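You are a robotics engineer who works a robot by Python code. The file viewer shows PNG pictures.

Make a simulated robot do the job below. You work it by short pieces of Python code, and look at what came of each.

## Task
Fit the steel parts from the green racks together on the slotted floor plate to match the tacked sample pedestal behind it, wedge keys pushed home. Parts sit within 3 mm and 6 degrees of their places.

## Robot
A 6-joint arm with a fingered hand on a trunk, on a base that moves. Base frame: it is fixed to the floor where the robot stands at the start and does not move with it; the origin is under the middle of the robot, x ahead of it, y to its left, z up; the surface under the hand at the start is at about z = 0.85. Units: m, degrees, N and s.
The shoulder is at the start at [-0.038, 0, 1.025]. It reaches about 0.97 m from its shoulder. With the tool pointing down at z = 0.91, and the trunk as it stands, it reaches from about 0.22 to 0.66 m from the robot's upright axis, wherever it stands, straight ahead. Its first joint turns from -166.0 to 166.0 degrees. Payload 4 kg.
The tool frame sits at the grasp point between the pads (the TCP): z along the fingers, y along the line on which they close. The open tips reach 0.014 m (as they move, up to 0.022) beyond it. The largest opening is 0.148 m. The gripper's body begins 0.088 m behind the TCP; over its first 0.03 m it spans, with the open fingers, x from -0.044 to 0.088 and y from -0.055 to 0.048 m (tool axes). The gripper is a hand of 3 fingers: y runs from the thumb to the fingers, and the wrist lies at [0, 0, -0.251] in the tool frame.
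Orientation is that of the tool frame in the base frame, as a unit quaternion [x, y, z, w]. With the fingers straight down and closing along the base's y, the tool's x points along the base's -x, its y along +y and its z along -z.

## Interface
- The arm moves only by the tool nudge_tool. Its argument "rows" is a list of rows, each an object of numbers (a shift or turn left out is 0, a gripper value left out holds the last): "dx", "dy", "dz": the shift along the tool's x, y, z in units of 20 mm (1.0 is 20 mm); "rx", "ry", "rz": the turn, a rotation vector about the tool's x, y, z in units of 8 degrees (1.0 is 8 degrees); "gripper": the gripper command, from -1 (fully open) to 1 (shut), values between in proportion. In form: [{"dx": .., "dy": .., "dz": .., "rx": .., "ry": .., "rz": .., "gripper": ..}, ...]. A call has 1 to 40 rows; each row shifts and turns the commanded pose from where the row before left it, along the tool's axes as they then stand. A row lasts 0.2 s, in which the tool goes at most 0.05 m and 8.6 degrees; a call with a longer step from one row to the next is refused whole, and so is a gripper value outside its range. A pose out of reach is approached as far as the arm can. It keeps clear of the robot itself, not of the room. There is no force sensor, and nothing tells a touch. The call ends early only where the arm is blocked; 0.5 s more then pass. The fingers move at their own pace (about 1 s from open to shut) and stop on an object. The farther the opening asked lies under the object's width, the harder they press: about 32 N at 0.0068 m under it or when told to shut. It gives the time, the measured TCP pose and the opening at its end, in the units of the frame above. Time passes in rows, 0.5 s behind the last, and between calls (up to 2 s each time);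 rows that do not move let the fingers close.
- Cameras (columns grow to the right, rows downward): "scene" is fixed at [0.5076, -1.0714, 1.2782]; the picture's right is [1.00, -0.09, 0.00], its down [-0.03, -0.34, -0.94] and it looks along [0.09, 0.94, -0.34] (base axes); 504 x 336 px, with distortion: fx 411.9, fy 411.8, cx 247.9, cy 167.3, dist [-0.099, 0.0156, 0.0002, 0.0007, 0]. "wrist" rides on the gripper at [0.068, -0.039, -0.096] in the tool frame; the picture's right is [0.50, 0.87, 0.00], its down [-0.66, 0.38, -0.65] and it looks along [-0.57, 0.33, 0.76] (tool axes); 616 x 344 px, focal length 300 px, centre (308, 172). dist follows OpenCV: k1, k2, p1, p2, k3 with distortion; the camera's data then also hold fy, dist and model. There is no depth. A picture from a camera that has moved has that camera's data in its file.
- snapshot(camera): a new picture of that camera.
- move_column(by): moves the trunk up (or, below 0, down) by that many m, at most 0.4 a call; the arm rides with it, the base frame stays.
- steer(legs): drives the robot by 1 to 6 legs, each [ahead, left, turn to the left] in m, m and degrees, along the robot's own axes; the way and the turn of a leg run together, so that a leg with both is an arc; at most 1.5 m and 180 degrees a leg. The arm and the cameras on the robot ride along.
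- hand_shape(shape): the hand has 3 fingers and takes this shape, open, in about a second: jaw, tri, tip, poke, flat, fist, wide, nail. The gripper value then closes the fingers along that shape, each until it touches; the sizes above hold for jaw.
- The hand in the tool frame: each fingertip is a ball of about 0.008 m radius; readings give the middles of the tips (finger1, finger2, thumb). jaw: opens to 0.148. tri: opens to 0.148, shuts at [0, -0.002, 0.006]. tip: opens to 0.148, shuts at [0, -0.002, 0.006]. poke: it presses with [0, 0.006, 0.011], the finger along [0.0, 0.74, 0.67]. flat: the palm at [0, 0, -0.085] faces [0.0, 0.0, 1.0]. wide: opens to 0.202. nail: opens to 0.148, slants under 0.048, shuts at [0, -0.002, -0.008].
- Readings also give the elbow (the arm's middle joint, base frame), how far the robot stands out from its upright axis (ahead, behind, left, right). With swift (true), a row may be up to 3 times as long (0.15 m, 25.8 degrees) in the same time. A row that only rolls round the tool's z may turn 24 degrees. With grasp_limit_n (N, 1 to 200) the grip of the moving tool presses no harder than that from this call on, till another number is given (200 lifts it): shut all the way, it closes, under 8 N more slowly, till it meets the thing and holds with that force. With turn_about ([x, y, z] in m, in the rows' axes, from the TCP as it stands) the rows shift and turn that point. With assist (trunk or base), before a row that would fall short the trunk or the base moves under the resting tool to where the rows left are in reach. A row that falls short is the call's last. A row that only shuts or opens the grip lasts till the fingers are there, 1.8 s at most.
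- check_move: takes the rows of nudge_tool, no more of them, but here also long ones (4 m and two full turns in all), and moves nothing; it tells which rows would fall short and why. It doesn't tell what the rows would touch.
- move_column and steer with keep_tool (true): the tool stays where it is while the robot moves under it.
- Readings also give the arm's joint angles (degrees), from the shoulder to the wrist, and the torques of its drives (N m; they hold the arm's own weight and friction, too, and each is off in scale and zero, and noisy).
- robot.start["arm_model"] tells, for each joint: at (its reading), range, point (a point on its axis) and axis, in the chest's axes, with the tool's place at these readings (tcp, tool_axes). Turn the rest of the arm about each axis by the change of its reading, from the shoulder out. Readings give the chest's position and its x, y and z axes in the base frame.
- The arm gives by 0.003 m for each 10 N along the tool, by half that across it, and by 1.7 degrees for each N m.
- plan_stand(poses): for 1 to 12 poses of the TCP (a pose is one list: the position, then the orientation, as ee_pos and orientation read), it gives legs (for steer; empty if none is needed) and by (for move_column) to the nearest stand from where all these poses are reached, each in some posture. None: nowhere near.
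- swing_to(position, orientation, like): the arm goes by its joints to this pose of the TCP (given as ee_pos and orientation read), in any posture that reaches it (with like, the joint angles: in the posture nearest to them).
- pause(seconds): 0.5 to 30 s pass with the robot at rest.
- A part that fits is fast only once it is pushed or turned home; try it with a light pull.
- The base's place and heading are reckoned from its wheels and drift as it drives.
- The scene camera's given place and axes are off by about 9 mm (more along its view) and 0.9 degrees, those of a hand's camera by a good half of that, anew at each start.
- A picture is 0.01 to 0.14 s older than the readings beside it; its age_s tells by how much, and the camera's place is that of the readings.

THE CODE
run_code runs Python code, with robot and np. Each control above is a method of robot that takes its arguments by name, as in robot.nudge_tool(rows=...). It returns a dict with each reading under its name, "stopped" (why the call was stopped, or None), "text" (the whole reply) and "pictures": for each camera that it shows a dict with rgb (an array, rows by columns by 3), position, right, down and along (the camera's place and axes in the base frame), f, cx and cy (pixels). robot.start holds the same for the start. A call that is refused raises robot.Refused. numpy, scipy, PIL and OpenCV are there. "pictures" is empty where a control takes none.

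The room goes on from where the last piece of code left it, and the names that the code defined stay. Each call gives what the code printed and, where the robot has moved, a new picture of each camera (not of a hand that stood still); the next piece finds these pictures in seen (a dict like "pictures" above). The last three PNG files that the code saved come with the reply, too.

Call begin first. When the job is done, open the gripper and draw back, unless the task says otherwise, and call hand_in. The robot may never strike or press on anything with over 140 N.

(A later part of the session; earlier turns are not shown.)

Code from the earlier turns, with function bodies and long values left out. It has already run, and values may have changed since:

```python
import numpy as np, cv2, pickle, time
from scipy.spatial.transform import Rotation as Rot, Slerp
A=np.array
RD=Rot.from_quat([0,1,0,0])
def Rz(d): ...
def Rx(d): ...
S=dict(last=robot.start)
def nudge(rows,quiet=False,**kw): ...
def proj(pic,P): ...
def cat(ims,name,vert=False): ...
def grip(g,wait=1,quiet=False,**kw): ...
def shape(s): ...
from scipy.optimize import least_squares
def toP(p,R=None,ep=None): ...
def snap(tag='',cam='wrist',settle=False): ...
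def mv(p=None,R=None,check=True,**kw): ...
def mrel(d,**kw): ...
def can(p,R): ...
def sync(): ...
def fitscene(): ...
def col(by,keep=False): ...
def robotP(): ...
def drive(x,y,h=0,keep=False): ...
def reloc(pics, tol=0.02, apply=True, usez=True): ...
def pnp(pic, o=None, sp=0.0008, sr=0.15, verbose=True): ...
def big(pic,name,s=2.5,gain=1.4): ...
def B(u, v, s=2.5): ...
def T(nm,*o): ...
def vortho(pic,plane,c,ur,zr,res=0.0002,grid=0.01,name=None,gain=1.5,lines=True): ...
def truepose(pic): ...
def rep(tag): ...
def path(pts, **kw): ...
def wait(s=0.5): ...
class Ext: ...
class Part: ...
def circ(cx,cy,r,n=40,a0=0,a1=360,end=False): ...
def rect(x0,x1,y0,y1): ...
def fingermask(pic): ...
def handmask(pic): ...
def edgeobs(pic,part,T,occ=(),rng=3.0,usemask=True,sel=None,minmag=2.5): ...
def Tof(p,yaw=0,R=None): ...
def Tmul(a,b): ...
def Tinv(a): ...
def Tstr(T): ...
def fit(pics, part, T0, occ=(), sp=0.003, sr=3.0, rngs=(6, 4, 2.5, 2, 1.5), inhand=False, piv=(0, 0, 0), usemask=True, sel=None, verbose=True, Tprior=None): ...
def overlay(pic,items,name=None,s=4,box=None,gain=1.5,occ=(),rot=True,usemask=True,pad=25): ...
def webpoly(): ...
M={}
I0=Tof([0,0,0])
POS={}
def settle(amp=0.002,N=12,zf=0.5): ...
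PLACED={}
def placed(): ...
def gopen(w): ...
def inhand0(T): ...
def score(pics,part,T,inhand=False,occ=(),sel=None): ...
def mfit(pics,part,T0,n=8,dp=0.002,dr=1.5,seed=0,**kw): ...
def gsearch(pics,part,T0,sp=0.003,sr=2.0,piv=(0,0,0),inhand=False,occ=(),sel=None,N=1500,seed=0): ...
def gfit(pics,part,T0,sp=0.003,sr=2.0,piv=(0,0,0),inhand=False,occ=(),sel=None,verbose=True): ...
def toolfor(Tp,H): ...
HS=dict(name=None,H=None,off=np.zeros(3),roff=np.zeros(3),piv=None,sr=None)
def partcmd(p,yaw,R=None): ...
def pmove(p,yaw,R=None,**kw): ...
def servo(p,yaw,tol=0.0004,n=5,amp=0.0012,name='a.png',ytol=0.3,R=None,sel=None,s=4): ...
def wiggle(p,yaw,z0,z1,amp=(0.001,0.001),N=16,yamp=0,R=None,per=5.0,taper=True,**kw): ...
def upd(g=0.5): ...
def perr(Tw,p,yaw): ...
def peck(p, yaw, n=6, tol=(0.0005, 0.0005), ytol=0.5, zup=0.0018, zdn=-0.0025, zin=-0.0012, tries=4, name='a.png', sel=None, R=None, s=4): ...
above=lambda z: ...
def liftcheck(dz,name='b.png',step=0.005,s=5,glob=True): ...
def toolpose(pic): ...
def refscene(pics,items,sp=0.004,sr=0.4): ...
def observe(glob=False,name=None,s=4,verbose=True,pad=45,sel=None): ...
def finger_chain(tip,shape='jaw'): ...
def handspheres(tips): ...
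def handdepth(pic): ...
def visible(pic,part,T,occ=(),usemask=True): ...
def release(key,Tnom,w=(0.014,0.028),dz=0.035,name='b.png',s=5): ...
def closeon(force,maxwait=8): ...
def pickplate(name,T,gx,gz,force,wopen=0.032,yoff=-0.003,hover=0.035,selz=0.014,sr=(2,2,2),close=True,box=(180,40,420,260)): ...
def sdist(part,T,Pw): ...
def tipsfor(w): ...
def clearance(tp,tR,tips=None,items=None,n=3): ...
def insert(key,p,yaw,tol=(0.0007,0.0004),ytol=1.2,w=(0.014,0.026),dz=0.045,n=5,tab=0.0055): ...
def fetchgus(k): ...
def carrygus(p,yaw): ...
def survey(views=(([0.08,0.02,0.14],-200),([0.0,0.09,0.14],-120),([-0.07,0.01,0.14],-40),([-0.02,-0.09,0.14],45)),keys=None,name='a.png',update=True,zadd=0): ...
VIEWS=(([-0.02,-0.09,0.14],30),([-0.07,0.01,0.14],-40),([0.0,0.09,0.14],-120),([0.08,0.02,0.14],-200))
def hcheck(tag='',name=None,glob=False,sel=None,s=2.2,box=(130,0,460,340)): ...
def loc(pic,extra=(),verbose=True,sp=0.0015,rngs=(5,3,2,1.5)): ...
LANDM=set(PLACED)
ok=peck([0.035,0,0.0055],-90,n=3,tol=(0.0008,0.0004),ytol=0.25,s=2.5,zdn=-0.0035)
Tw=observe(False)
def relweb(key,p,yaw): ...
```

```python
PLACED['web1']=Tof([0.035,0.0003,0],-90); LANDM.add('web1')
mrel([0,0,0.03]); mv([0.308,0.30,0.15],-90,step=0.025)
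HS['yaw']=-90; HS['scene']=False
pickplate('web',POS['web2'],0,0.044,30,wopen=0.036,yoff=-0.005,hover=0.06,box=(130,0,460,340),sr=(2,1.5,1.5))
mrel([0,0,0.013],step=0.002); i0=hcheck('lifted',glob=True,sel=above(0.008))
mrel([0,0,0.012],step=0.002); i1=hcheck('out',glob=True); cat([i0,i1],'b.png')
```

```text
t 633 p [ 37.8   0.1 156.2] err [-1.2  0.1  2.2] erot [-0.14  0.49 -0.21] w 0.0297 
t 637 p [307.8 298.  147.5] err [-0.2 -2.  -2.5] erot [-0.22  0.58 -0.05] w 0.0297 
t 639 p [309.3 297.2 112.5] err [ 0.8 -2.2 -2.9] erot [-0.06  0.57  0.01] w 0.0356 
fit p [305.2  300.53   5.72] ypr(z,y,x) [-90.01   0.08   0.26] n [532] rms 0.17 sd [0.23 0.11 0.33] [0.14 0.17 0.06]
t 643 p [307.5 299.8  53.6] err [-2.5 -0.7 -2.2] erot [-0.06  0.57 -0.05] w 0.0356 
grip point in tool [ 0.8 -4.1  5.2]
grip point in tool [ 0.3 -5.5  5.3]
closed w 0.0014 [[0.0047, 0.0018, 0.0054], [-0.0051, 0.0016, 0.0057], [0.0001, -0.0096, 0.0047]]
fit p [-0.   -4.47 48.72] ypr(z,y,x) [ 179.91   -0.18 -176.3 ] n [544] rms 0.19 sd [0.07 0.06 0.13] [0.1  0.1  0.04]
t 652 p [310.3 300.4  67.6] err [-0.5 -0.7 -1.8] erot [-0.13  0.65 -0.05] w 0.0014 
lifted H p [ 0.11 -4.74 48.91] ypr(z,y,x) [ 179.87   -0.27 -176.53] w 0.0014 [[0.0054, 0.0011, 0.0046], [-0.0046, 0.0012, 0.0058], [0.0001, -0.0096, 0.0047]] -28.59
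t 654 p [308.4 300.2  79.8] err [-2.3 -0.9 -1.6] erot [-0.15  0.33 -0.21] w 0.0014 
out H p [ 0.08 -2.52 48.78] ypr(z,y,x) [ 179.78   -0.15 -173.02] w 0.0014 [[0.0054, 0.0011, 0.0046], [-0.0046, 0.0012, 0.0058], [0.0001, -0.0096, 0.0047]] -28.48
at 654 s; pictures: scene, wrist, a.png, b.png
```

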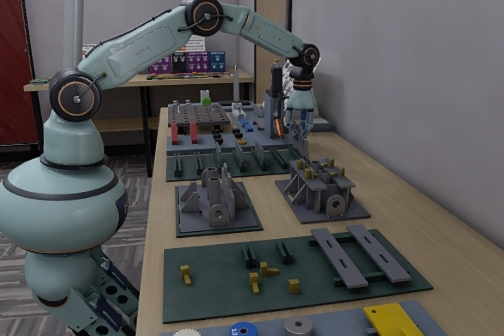

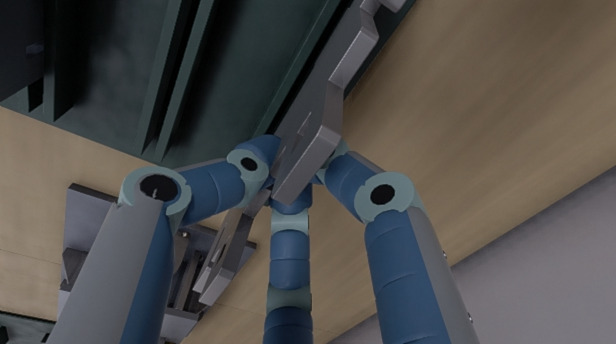

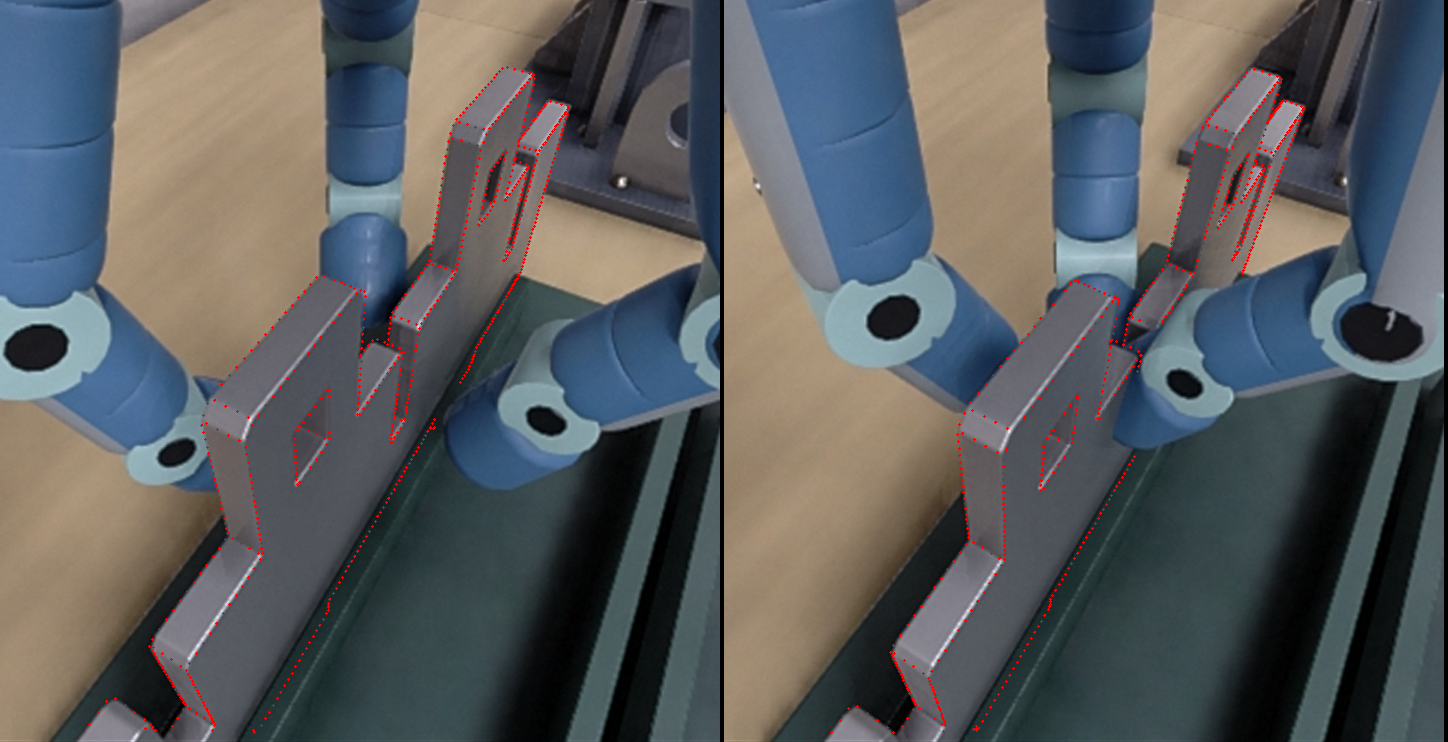

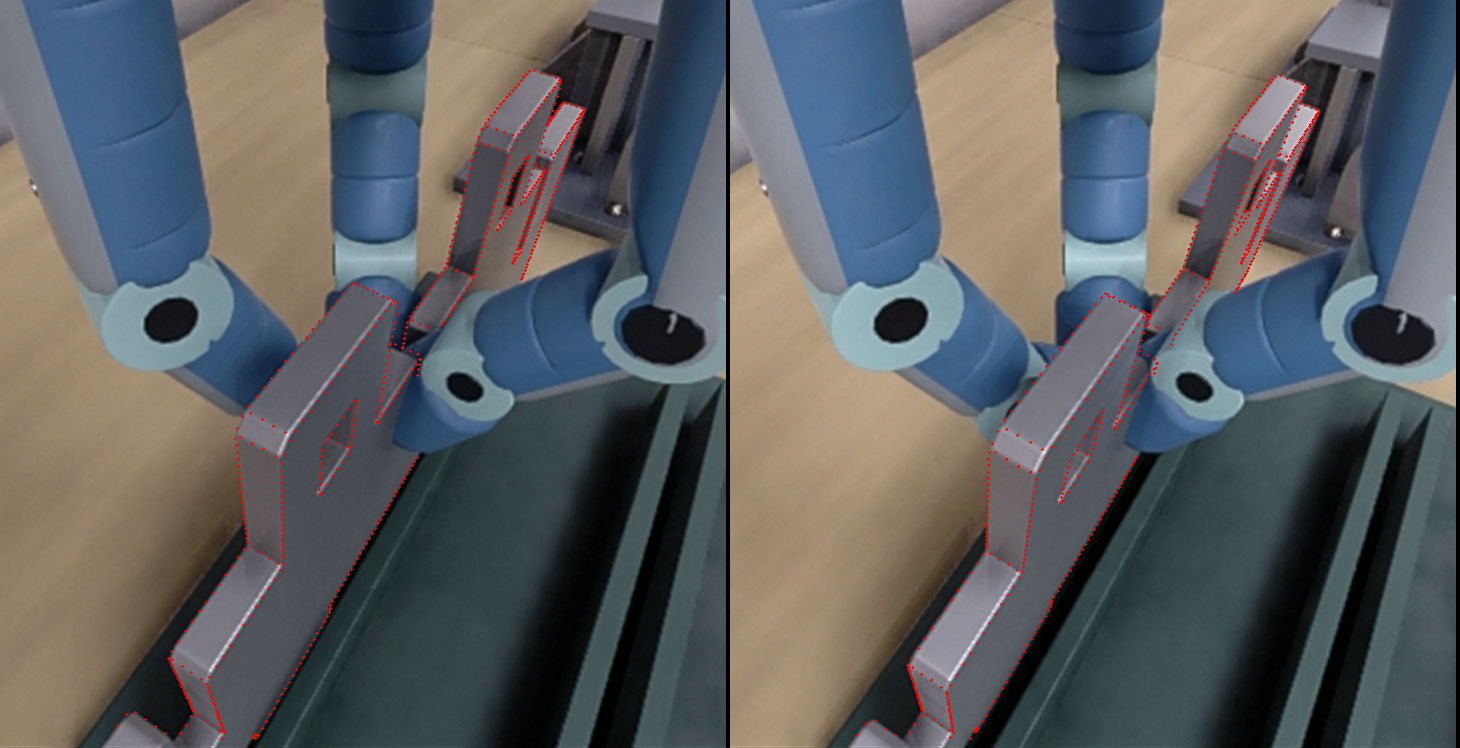

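```python
HS['off']=A([0,0,0.001]); HS['roff']=np.zeros(3)
pmove([0.295,0.3,0.07],-90,step=0.006,astep=1.5)
pmove([0.26,0.27,0.115],-90,step=0.008,astep=1.5)
pmove([0.10,0.12,0.115],-170,step=0.015,astep=5); hcheck('mid',glob=True)
pmove([0.02,0.02,0.115],-240,step=0.012,astep=5)
print(can(*partcmd([-0.028,0,0.11],-270)))
pmove([-0.028,0.0,0.11],-270,step=0.008,astep=4)
HS['scene']=True
Tw=observe(True,'a.png',s=2.5,pad=60); upd(0.7); print(Tstr(HS['H']),S['last']['joint angles'])
print(clearance(*partcmd([-0.035,0,0],-270)),can(*partcmd([-0.035,0,-0.002],-270)))
```

```text
t 656 p [303.9 300.1 118.7] err [ 0.5  0.  -0.5] erot [-0.    0.01  0.09] w 0.0014 
t 658 p [267.7 266.3 164.1] err [-0.7 -3.7 -0.1] erot [-0.48  0.36 -0.04] w 0.0014 
t 662 p [ 99.6 108.5 164.1] err [-1.9 -3.2 -0.1] erot [-0.14  0.39  0.17] w 0.0014 
mid H p [-0.07 -1.45 49.21] ypr(z,y,x) [ 179.73   -0.26 -171.79] w 0.0014 [[0.005, 0.0016, 0.005], [-0.0044, 0.0018, 0.006], [0.0001, -0.0096, 0.0047]] -16.45
t 665 p [ 11.6  15.1 166.5] err [-1.2 -0.4  2. ] erot [-0.13  0.34 -0.09] w 0.0014 
every row is in reach
t 667 p [-36.4  -0.6 161. ] err [ 0.1 -0.4  1.5] erot [-0.3   0.42 -0.05] w 0.0014 
loc: true-cmd [-0.05 -1.39  0.64] [-0.03  0.08  0.09]
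  part p [-28.92   0.13 109.98] ypr(z,y,x) [89.91 -0.36  0.83] | slip [ 1.7  0.5 -1.6] [ 0.4 -0.6 -0.1] tq -9.6 -7.45
p [-1.79 -0.7  50.72] ypr(z,y,x) [ 179.95    0.32 -171.37] [27.9, -9.1, 0.0, 140.5, 12.3, 35.4, 143.2]
[(2.9, 'gus4', 'f0.0.8'), (3.3, 'gus3', 'f1.0.9'), (12.1, 'tube2', 'f2.1.6')] would fall short: row 1 (row 1: joint 3 at its end (1 is at the shoulder); short by 0.024 m and 0.0 degrees; the last pose is in reach with the trunk moved by -0.05 m; with assist the robot looks for a place from which the rows are in reach)
at 667 s; pictures: scene, wrist, a.png
```

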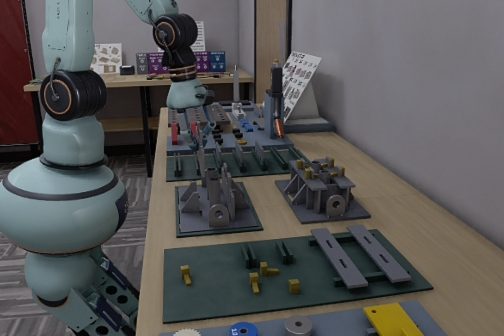

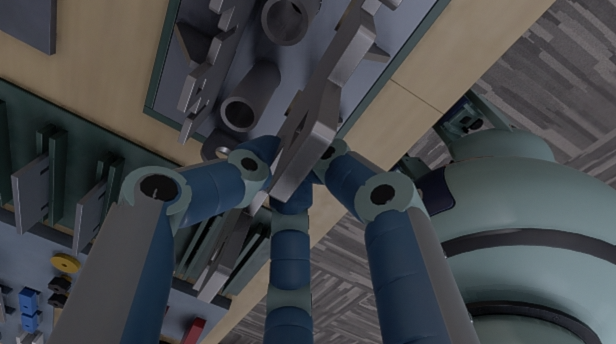

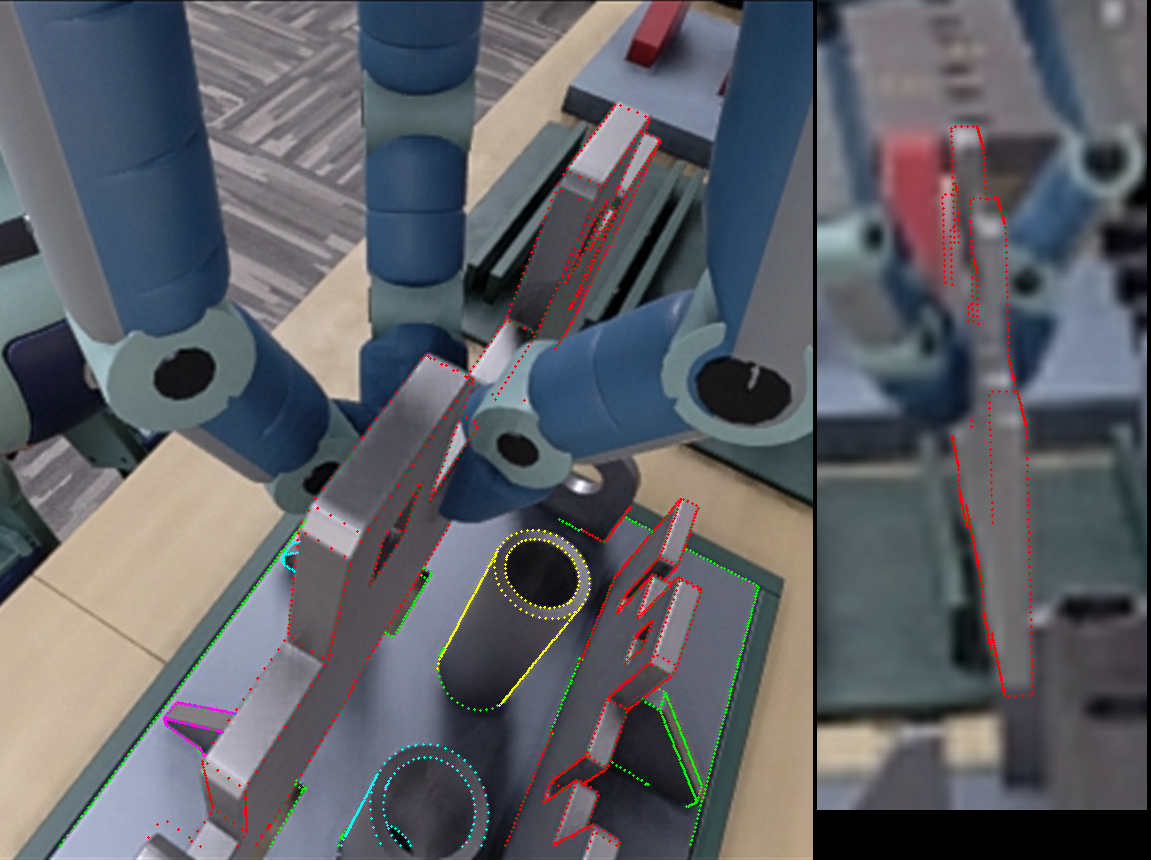

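```python
x_,y_,h_=robotP(); drive(x_-0.07,y_,h_,keep=True)
HS['off']=np.zeros(3); HS['roff']=np.zeros(3)
pmove([-0.028,0.0,0.105],-270,step=0.008,astep=4)
Tw=observe(True,'a.png',s=2.5,pad=60); upd(0.8); print(Tstr(HS['H']),S['last']['joint angles'])
print(clearance(*partcmd([-0.035,0,0],-270)),can(*partcmd([-0.035,0,-0.002],-270)))
```

```text
drove [-0.371  0.127  0.142] None tool [-0.0381 -0.0022  0.1595]
t 671 p [-37.6  -0.8 155.3] err [-1.3  0.7  0.2] erot [ 0.03 -0.04 -0.29] w 0.0014 
loc: true-cmd [-0.49  0.37 -0.21] [ 0.07 -0.05  0.05]
  part p [-28.44  -1.21 105.21] ypr(z,y,x) [89.96  0.72  0.09] | slip [-1.6  0.   0.4] [0.2 0.8 0.1] tq -12.47 -7.3
p [-0.17 -0.75 50.32] ypr(z,y,x) [ 179.76   -0.44 -171.21] [21.9, -0.2, 0.0, 130.8, 10.1, 34.5, 150.7]
[(2.3, 'gus4', 'f0.0.8'), (3.5, 'gus3', 'f1.0.9'), (11.3, 'tube2', 'f2.1.6')] every row is in reach
at 671 s; pictures: scene, wrist, a.png
```

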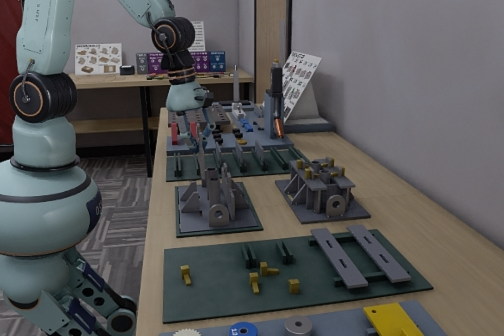

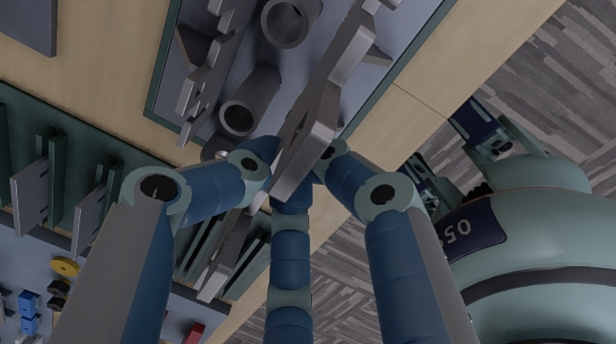

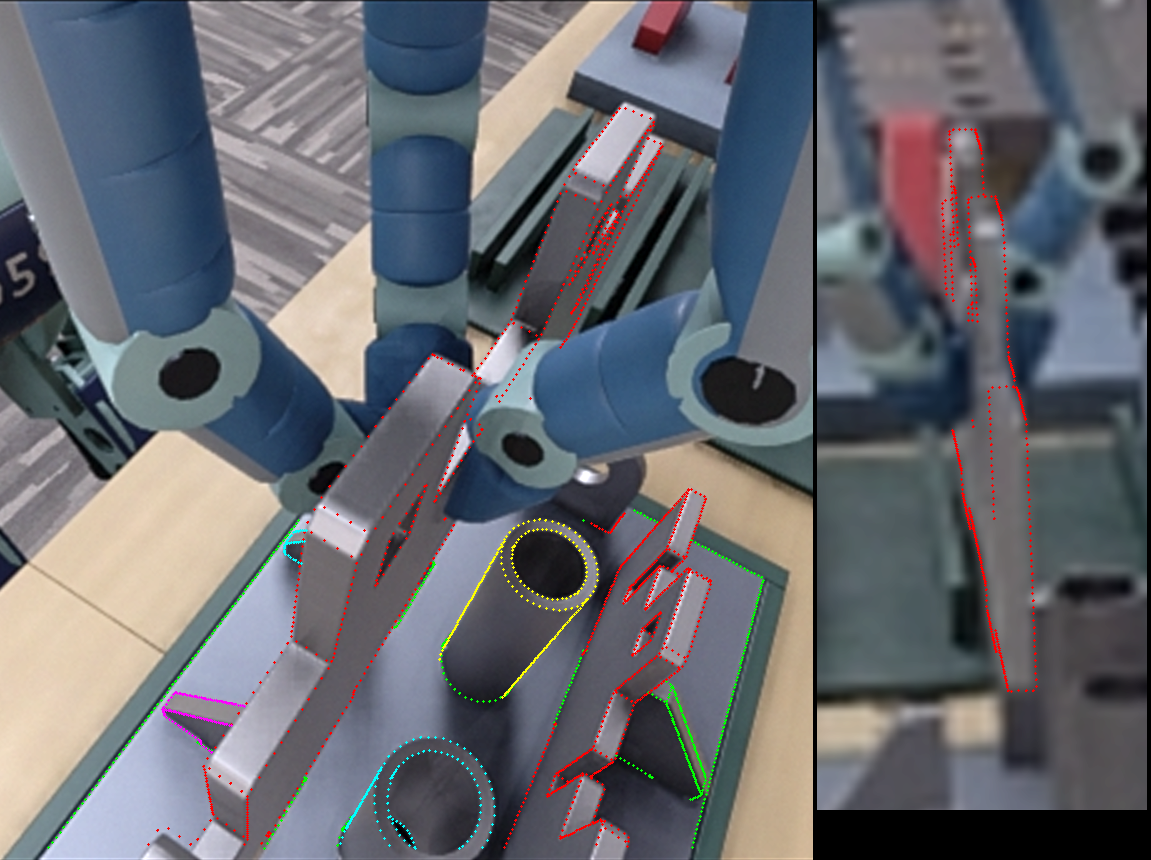

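```python
pmove([-0.028,0.0,0.035],-270,step=0.008,astep=1.5); Tw=observe(False); upd(0.6)
pmove([-0.032,0.0,0.010],-270,step=0.005,astep=1.5); Tw=observe(False,'b.png',s=2.5,pad=60); upd(0.6)
ok=peck([-0.035,0,0.0055],-270,n=3,tol=(0.0008,0.0004),ytol=0.25,s=2.5,zdn=-0.0035,zin=-0.0022)
print(ok,Tstr(HS['H']))
```

```text
t 673 p [-35.6  -3.   83.3] err [ 0.4 -2.2 -1.5] erot [-0.13  0.12 -0.26] w 0.0014 
loc: true-cmd [ 1.07 -1.03 -1.03] [-0.04  0.01  0.04]
  part p [-26.63  -1.74  34.34] ypr(z,y,x) [90.02  0.3   0.22] | slip [-0.2 -0.1  0.2] [0.1 0.  0.1] tq -15.06 -5.83
t 674 p [-41.4  -0.2  61.6] err [-0.4 -0.3  1.5] erot [ 0.07  0.33 -0.19] w 0.0014 
loc: true-cmd [ 0.44 -0.33  0.54] [-0.01  0.18  0.09]
  part p [-32.3    0.47  11.44] ypr(z,y,x) [90.08 -0.43  0.37] | slip [ 0.2 -0.   0.3] [ 0.  -0.3 -0. ] tq -15.86 -4.93
 up 0 0 [-0.05  0.82  1.46] [0.33 0.03 0.14]
 up 0 1 [ 0.29 -0.15  2.2 ] [-0.26  0.26 -0.02]
DOWN 0 [ 0.87 -0.41 -3.44] [-0.06  0.22 -0.  ] tq -15.3
True p [-0.26 -0.71 49.82] ypr(z,y,x) [ 179.83   -0.19 -170.9 ]
at 677 s; pictures: scene, wrist, b.png, a.png
```

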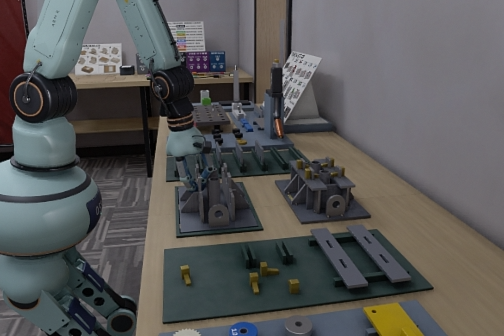

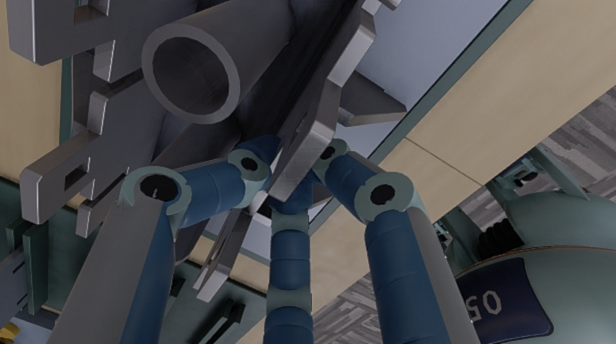

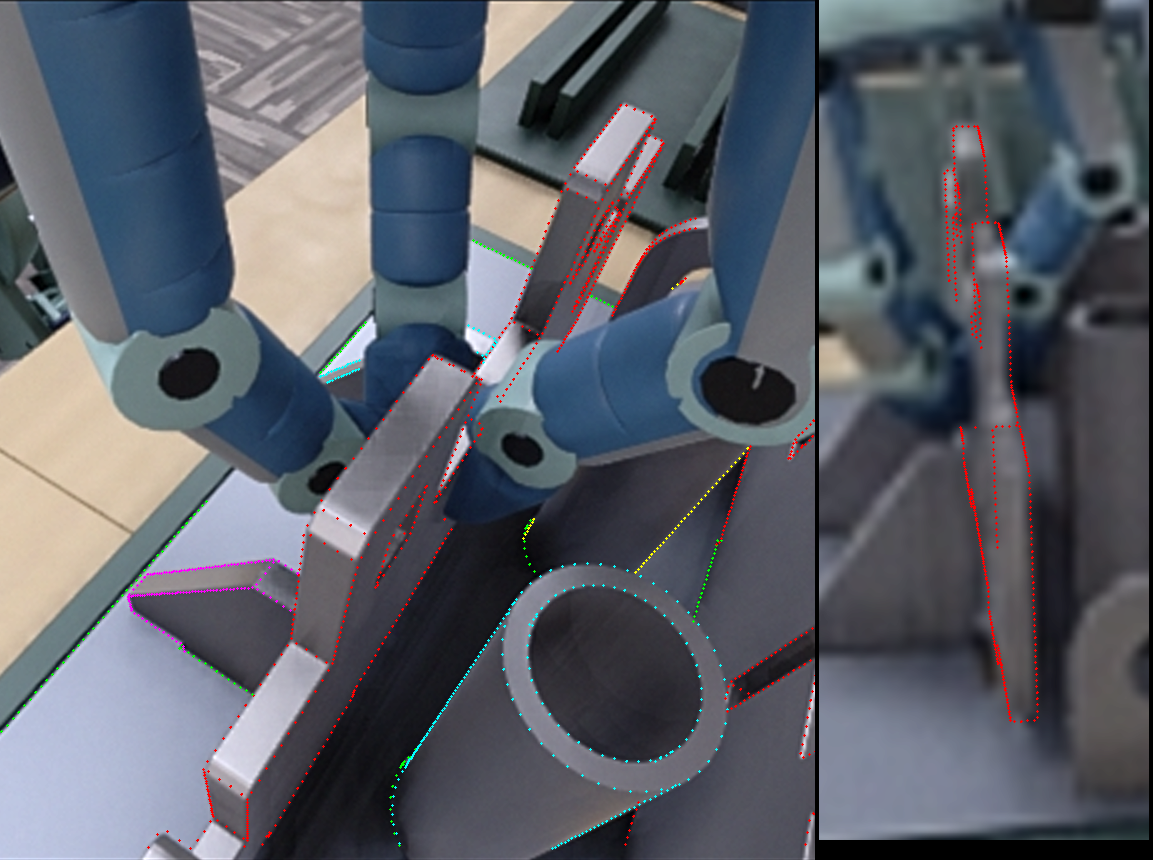

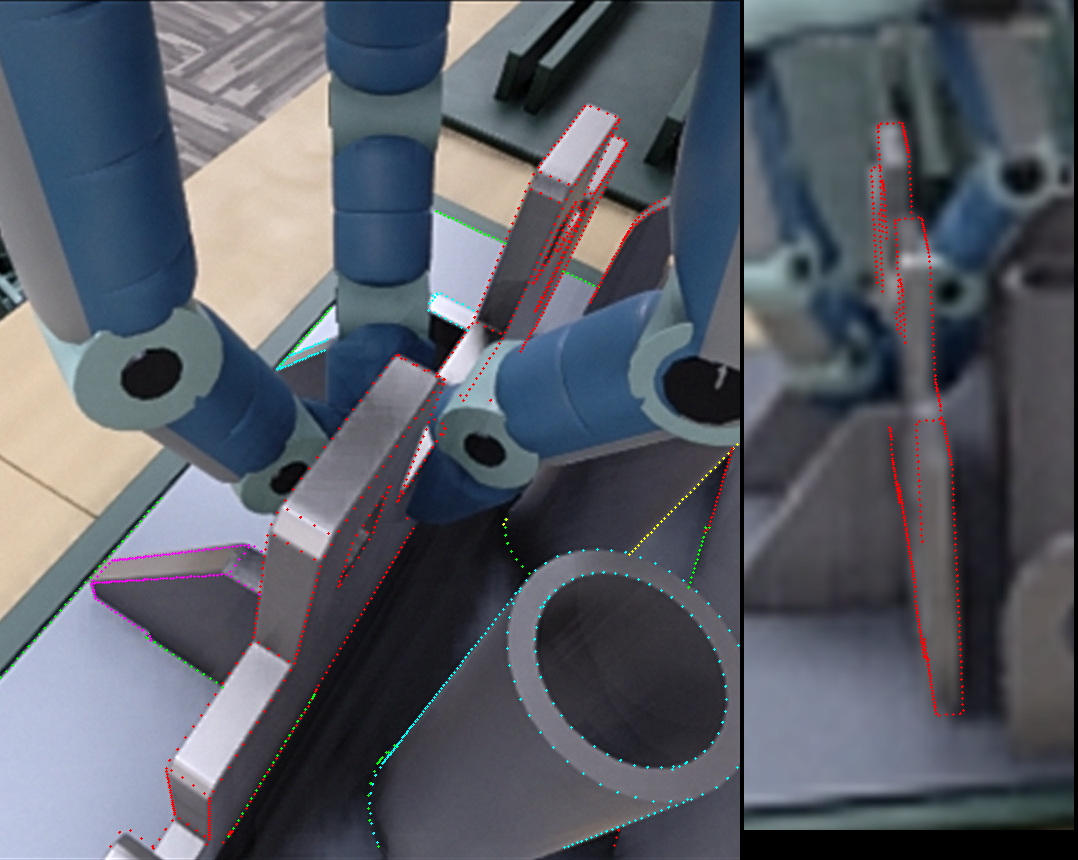

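```python
wiggle([-0.035,0],-270,0.002,-0.002,(0.0003,0.0003),6)
Tw=observe(False)
if Tw[0][2]<0.001:
    relweb('web2',[-0.035,0,0],-270)
    mrel([0,0,0.03]); shape('wide')
    ps,out=survey(VIEWS[::-1][:3],zadd=0.01,update=False)
```

```text
loc: true-cmd [0.23 0.46 0.91] [-0.08  0.41  0.09]
  part p [-35.64   1.22  -1.1 ] ypr(z,y,x) [89.88 -0.13  0.63] | slip [ 0.5  0.5 -0.1] [ 0.4 -0.3 -0.1] tq -14.73 -4.59
[[0.0158, 0.0093, 0.0064], [-0.0167, 0.0097, 0.0062], [0.0005, -0.0189, 0.0065]]
t 686 p [-39.6  -1.7 126.3] err [-0.6 -1.7  2.3] erot [-0.16  0.01 -0.05] w 0.03 
loc: true-cmd [-0.06 -1.    1.03] [ 0.04 -0.01  0.12]
fit p [-35.07  -0.23  -0.46] ypr(z,y,x) [89.89  0.04  0.35] n [415] rms 0.21 sd [0.47 0.3  0.45] [0.2  0.23 0.09]
t 687 p [-39.4  -1.4 155.5] err [-0.4 -1.4  1.5] erot [-0.16  0.01 -0.05] w 0.03 
wide 0.1776 [[0.0944, 0.0534, -0.011], [-0.0942, 0.0542, -0.011], [0.0002, -0.1069, -0.0103]]
loc: true-cmd [ 0.06 -1.03  0.86] [-0.04  0.16  0.12]
loc: true-cmd [ 0.3  -0.72 -0.11] [-0.08  0.02 -0.02]
loc: true-cmd [ 0.04 -0.27  0.19] [-0.06 -0.07  0.12]
tube1 fit p [-0.04 34.44 -4.52] ypr(z,y,x) [0.   0.15 0.11] n [137, 212, 130] rms 0.16 sd [0.15 0.46 0.1 ] [0.33 0.13 0.01]
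tube2 fit p [ -0.18 -34.11  -4.54] ypr(z,y,x) [0.   0.23 0.26] n [166, 183, 168] rms 0.18 sd [0.23 0.18 0.11] [0.15 0.19 0.01]
lug1 fit p [  -0.17 -116.01   -0.24] ypr(z,y,x) [ 0.11  0.69 -0.34] n [167, 173, 166] rms 0.21 sd [0.23 0.22 0.17] [0.38 0.52 0.34]
lug2 fit p [  1.17 116.29  -0.45] ypr(z,y,x) [179.45   0.84  -0.25] n [188, 178, 192] rms 0.21 sd [0.2  0.15 0.16] [0.23 0.47 0.21]
gus1 fit p [57.19 34.66  0.14] ypr(z,y,x) [ 0.1  -0.22 -0.42] n [168, 118, 0] rms 0.15 sd [0.28 0.16 0.35] [0.3 0.5 0.3]
gus2 fit p [ 55.72 -35.38  -2.73] ypr(z,y,x) [-0.4  0.2  0.6] n [146, 87, 0] rms 0.20 sd [0.35 0.52 0.36] [0.78 0.57 0.95]
gus3 fit p [-56.7   34.67   0.09] ypr(z,y,x) [-179.93   -0.28    0.19] n [0, 115, 167] rms 0.12 sd [0.23 0.15 0.28] [0.27 0.4  0.27]
gus4 fit p [-55.22 -35.14  -1.82] ypr(z,y,x) [-179.6    -0.32   -0.59] n [0, 97, 160] rms 0.19 sd [0.33 0.43 0.32] [0.66 0.54 0.76]
web1 fit p [34.88  0.3  -0.06] ypr(z,y,x) [-90.02  -0.    -0.06] n [784, 682, 788] rms 0.18 sd [0.06 0.11 0.06] [0.09 0.05 0.03]
web2 fit p [-34.68  -0.41   0.01] ypr(z,y,x) [89.91  0.02  0.09] n [804, 708, 768] rms 0.19 sd [0.07 0.11 0.06] [0.1  0.06 0.03]
at 697 s; pictures: scene, wrist, b.png, a.png
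```

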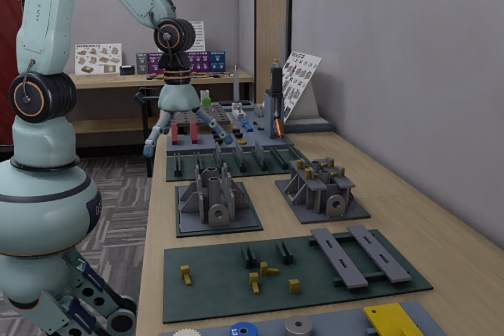

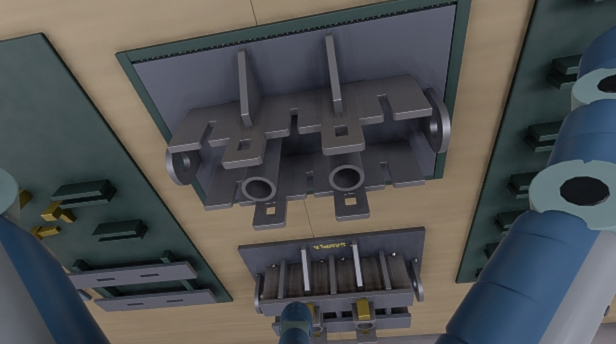

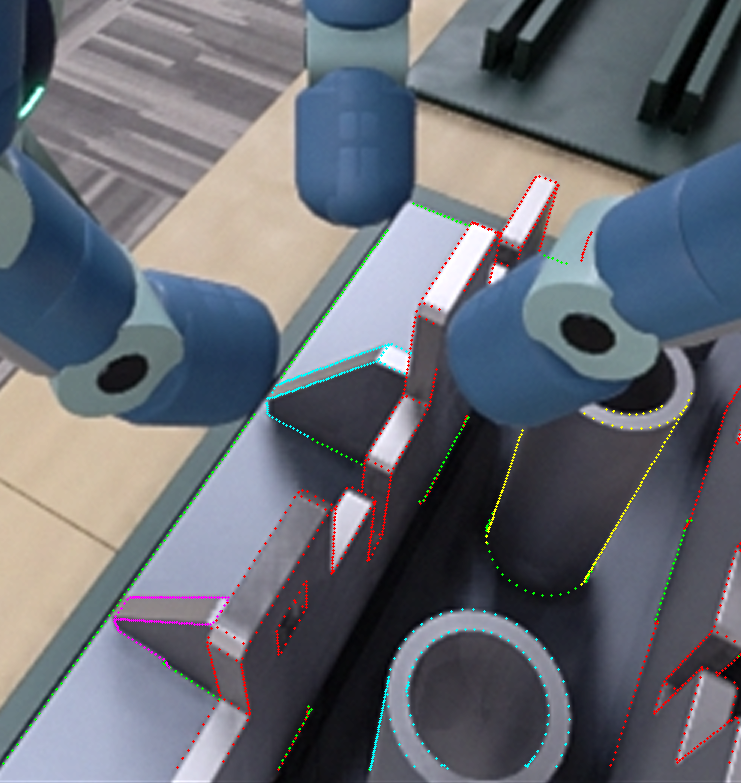

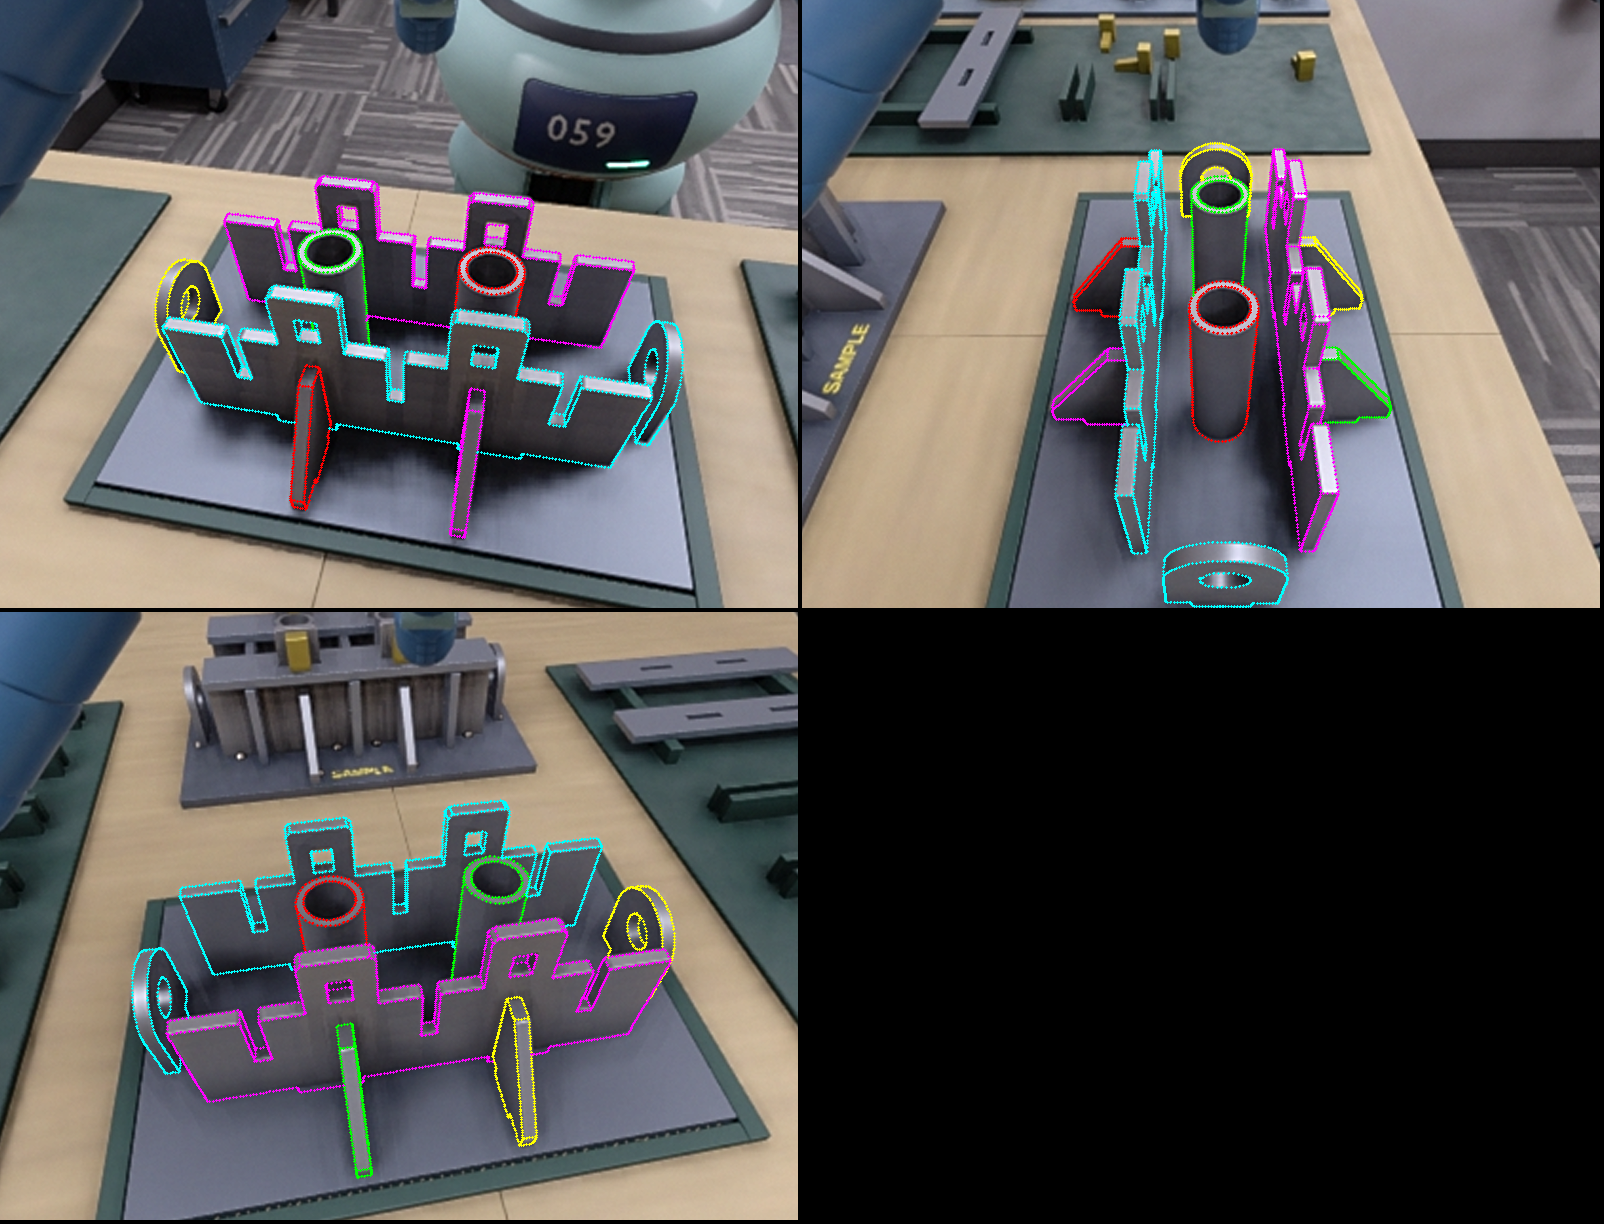

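```python
for k in ('web1','web2','tube1','tube2'): PLACED[k]=out[k]
LANDM=set(PLACED)
held=[[0.006,0.004,0.005],[-0.006,0.004,0.005],[0,-0.0125,0.0055]]
for yr,yaw in ((0,0),(0.07,0),(0.07,-180)):
    print('rib y',yr,'yaw',yaw)
    for zt in (0.05,0.06,0.07,0.075,0.08,0.085,0.09):
        R=Rz(yaw)*Rx(-5)*RD; tp=A([0,yr,zt])-R.apply([0,-0.0045,0.006])
        print('  ',zt,clearance(tp,R,held,n=2),clearance(tp,R,tipsfor(0.014),n=1),clearance(tp,R,tipsfor(0.02),n=1))
```

```text
rib y 0 yaw 0
   0.05 [(-16.2, 'tube2', 'f2.1.2'), (-12.6, 'web2', 'f0.1.8')] [(-17.0, 'tube2', 'f2.1.1')] [(-19.2, 'tube2', 'f2.1.1')]
   0.06 [(-13.4, 'tube2', 'f2.0.9'), (-9.5, 'web2', 'f0.1.5')] [(-14.2, 'tube2', 'f2.0.8')] [(-15.0, 'tube2', 'f2.0.8')]
   0.07 [(-7.4, 'tube2', 'f2.0.7'), (-5.5, 'web2', 'f0.1.2')] [(-9.2, 'web2', 'f0.1.2')] [(-10.9, 'web2', 'f0.1.2')]
   0.075 [(-3.8, 'tube2', 'f2.0.5'), (-3.7, 'web2', 'f0.1.2')] [(-8.0, 'web2', 'f0.1.1')] [(-8.8, 'web2', 'f0.0.9')]
   0.08 [(-1.4, 'web2', 'f0.1.1'), (-0.8, 'web1', 'f1.1.1')] [(-5.8, 'web2', 'f0.0.9')] [(-6.8, 'web2', 'f0.0.8')]
   0.085 [(1.1, 'web2', 'f0.1.0'), (1.7, 'web1', 'f1.1.0')] [(-1.8, 'web2', 'f0.0.8')] [(-2.9, 'web2', 'f0.0.8')]
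   0.09 [(4.8, 'web2', 'f0.1.0'), (5.3, 'web1', 'f1.1.0')] [(2.3, 'web2', 'f0.0.8')] [(1.1, 'web2', 'f0.0.6')]
rib y 0.07 yaw 0
   0.05 [(-15.0, 'tube1', 'f2.1.2'), (-1.6, 'web2', 'f0.1.1')] [(-16.9, 'tube1', 'f2.1.2')] [(-18.0, 'tube1', 'f2.1.1')]
   0.06 [(-12.6, 'tube1', 'f2.0.9'), (4.5, 'web2', 'f0.1.0')] [(-13.0, 'tube1', 'f2.0.8')] [(-13.8, 'tube1', 'f2.0.8')]
   0.07 [(-6.9, 'tube1', 'f2.0.7'), (13.1, 'web2', 'f0.0.8')] [(-8.1, 'tube1', 'f2.0.6')] [(-9.2, 'tube1', 'f2.0.5')]
   0.075 [(-3.0, 'tube1', 'f2.0.6'), (17.4, 'web2', 'f0.0.6')] [(-4.3, 'tube1', 'f2.0.5')] [(-5.7, 'tube1', 'f2.0.3')]
   0.08 [(0.8, 'tube1', 'f2.0.4'), (21.7, 'web2', 'f0.0.5')] [(-0.6, 'tube1', 'f2.0.3')] [(-2.2, 'tube1', 'f2.0.2')]
   0.085 [(4.7, 'tube1', 'f2.0.3'), (23.3, 'web2', 'f2.0.6')] [(3.2, 'tube1', 'f2.0.2')] [(1.4, 'tube1', 'f2.0.1')]
   0.09 [(8.6, 'tube1', 'f2.0.2'), (24.4, 'web2', 'f2.0.4')] [(6.9, 'tube1', 'f2.0.1')] [(5.1, 'tube1', 'f2.0.0')]
rib y 0.07 yaw -180
   0.05 [(-12.5, 'web1', 'f0.1.8'), (-12.5, 'web2', 'f1.1.8')] [(-12.5, 'web1', 'f0.1.4')] [(-12.4, 'web2', 'f1.1.2')]
   0.06 [(-9.5, 'web2', 'f1.1.5'), (-9.0, 'web1', 'f0.1.5')] [(-12.5, 'web1', 'f0.1.4')] [(-12.4, 'web2', 'f1.1.2')]
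   0.07 [(-5.5, 'web2', 'f1.1.2'), (-5.1, 'web1', 'f0.1.3')] [(-9.3, 'web2', 'f1.1.2')] [(-10.9, 'web2', 'f1.1.2')]
   0.075 [(-3.6, 'web2', 'f1.1.2'), (-3.2, 'web1', 'f0.1.2')] [(-8.0, 'web2', 'f1.1.1')] [(-8.8, 'web2', 'f1.0.9')]
   0.08 [(-1.2, 'web2', 'f1.1.1'), (-0.9, 'web1', 'f0.1.1')] [(-5.7, 'web2', 'f1.0.9')] [(-6.8, 'web2', 'f1.0.8')]
   0.085 [(1.3, 'web2', 'f1.1.0'), (1.5, 'web1', 'f0.1.0')] [(-1.7, 'web2', 'f1.0.8')] [(-2.8, 'web2', 'f1.0.8')]
   0.09 [(5.0, 'web2', 'f1.1.0'), (5.1, 'web1', 'f0.1.0')] [(2.5, 'web2', 'f1.0.8')] [(1.3, 'web2', 'f1.0.6')]
at 697 s; pictures: none, as the robot has not moved
```

```python
mv([0.0,0.15,0.16],-80,step=0.025); shape('jaw'); grip(gopen(0.034))
mv([0.05,0.30,0.13],-90,step=0.025)
HS['yaw']=-90; HS['scene']=False
pickplate('rib',POS['rib1'],0,0.051,18,wopen=0.034,yoff=-0.0045,hover=0.035,selz=0.022,box=(130,0,460,340),sr=(2,1.5,1.5))
mrel([0,0,0.012],step=0.002); i0=hcheck('lifted',glob=True,sel=above(0.012))
mrel([0,0,0.018],step=0.002); hcheck('out',glob=True); wait(2); i1=hcheck('later'); cat([i0,i1],'b.png')
```

```text
t 698 p [ -1.1 151.9 159.8] err [-1.1  1.9 -0.2] erot [-0.5   0.3  -0.04] w 0.2019 
jaw 0.1477 [[0.0722, 0.041, 0.0049], [-0.0722, 0.0405, 0.006], [-0.0001, -0.0811, 0.005]]
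g 0.5405405405405405 w 0.034 tips [[0.0216, 0.0126, 0.0059], [-0.0206, 0.0127, 0.0056], [-0.0001, -0.0247, 0.0056]] None
t 704 p [ 50.6 300.9 132.3] err [0.6 0.9 2.3] erot [-0.15  0.33 -0.21] w 0.0346 
t 706 p [ 50.6 301.4  90.5] err [-0.   0.1  1.4] erot [-0.15  0.33 -0.23] w 0.0346 
fit p [ 44.83 300.08  -3.09] ypr(z,y,x) [-90.13  -0.02   0.35] n [230] rms 0.09 sd [0.15 0.12 0.42] [0.3  0.31 0.11]
t 709 p [ 49.2 298.9  54.3] err [ 0.2 -1.2  0.4] erot [0.01 0.16 0.08] w 0.0346 
grip point in tool [-0.1 -3.4  5.5]
grip point in tool [-0.  -4.5  6.3]
closed w 0.0055 [[0.0053, 0.0043, 0.0043], [-0.0053, 0.0043, 0.0052], [-0.0004, -0.0122, 0.0059]]
fit p [-0.1  -3.41 57.11] ypr(z,y,x) [-179.87    0.21 -179.12] n [244] rms 0.17 sd [0.16 0.15 0.5 ] [0.29 0.32 0.12]
t 716 p [ 50.9 299.   67.2] err [ 1.  -1.   0.9] erot [ 0.01  0.16 -0.09] w 0.0054 
lifted H p [ 0.22 -3.96 56.59] ypr(z,y,x) [-179.88    0.03 -179.56] w 0.0054 [[0.0053, 0.0043, 0.0043], [-0.0053, 0.0043, 0.0052], [-0.0004, -0.0122, 0.0059]] -19.21
t 718 p [ 49.2 298.4  83.7] err [-0.7 -1.6 -0.6] erot [0.01 0.16 0.08] w 0.0054 
out H p [ 0.57 -3.56 57.29] ypr(z,y,x) [ 179.53   -0.32 -179.22] w 0.0054 [[0.0053, 0.0043, 0.0043], [-0.0053, 0.0043, 0.0052], [-0.0004, -0.0122, 0.0059]] -18.9
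later H p [ 0.6  -3.58 57.12] ypr(z,y,x) [ 179.5    -0.32 -179.19] w 0.0054 [[0.0053, 0.0043, 0.0043], [-0.0053, 0.0043, 0.0052], [-0.0004, -0.0122, 0.0059]] -18.84
at 721 s; pictures: scene, wrist, a.png, b.png
```

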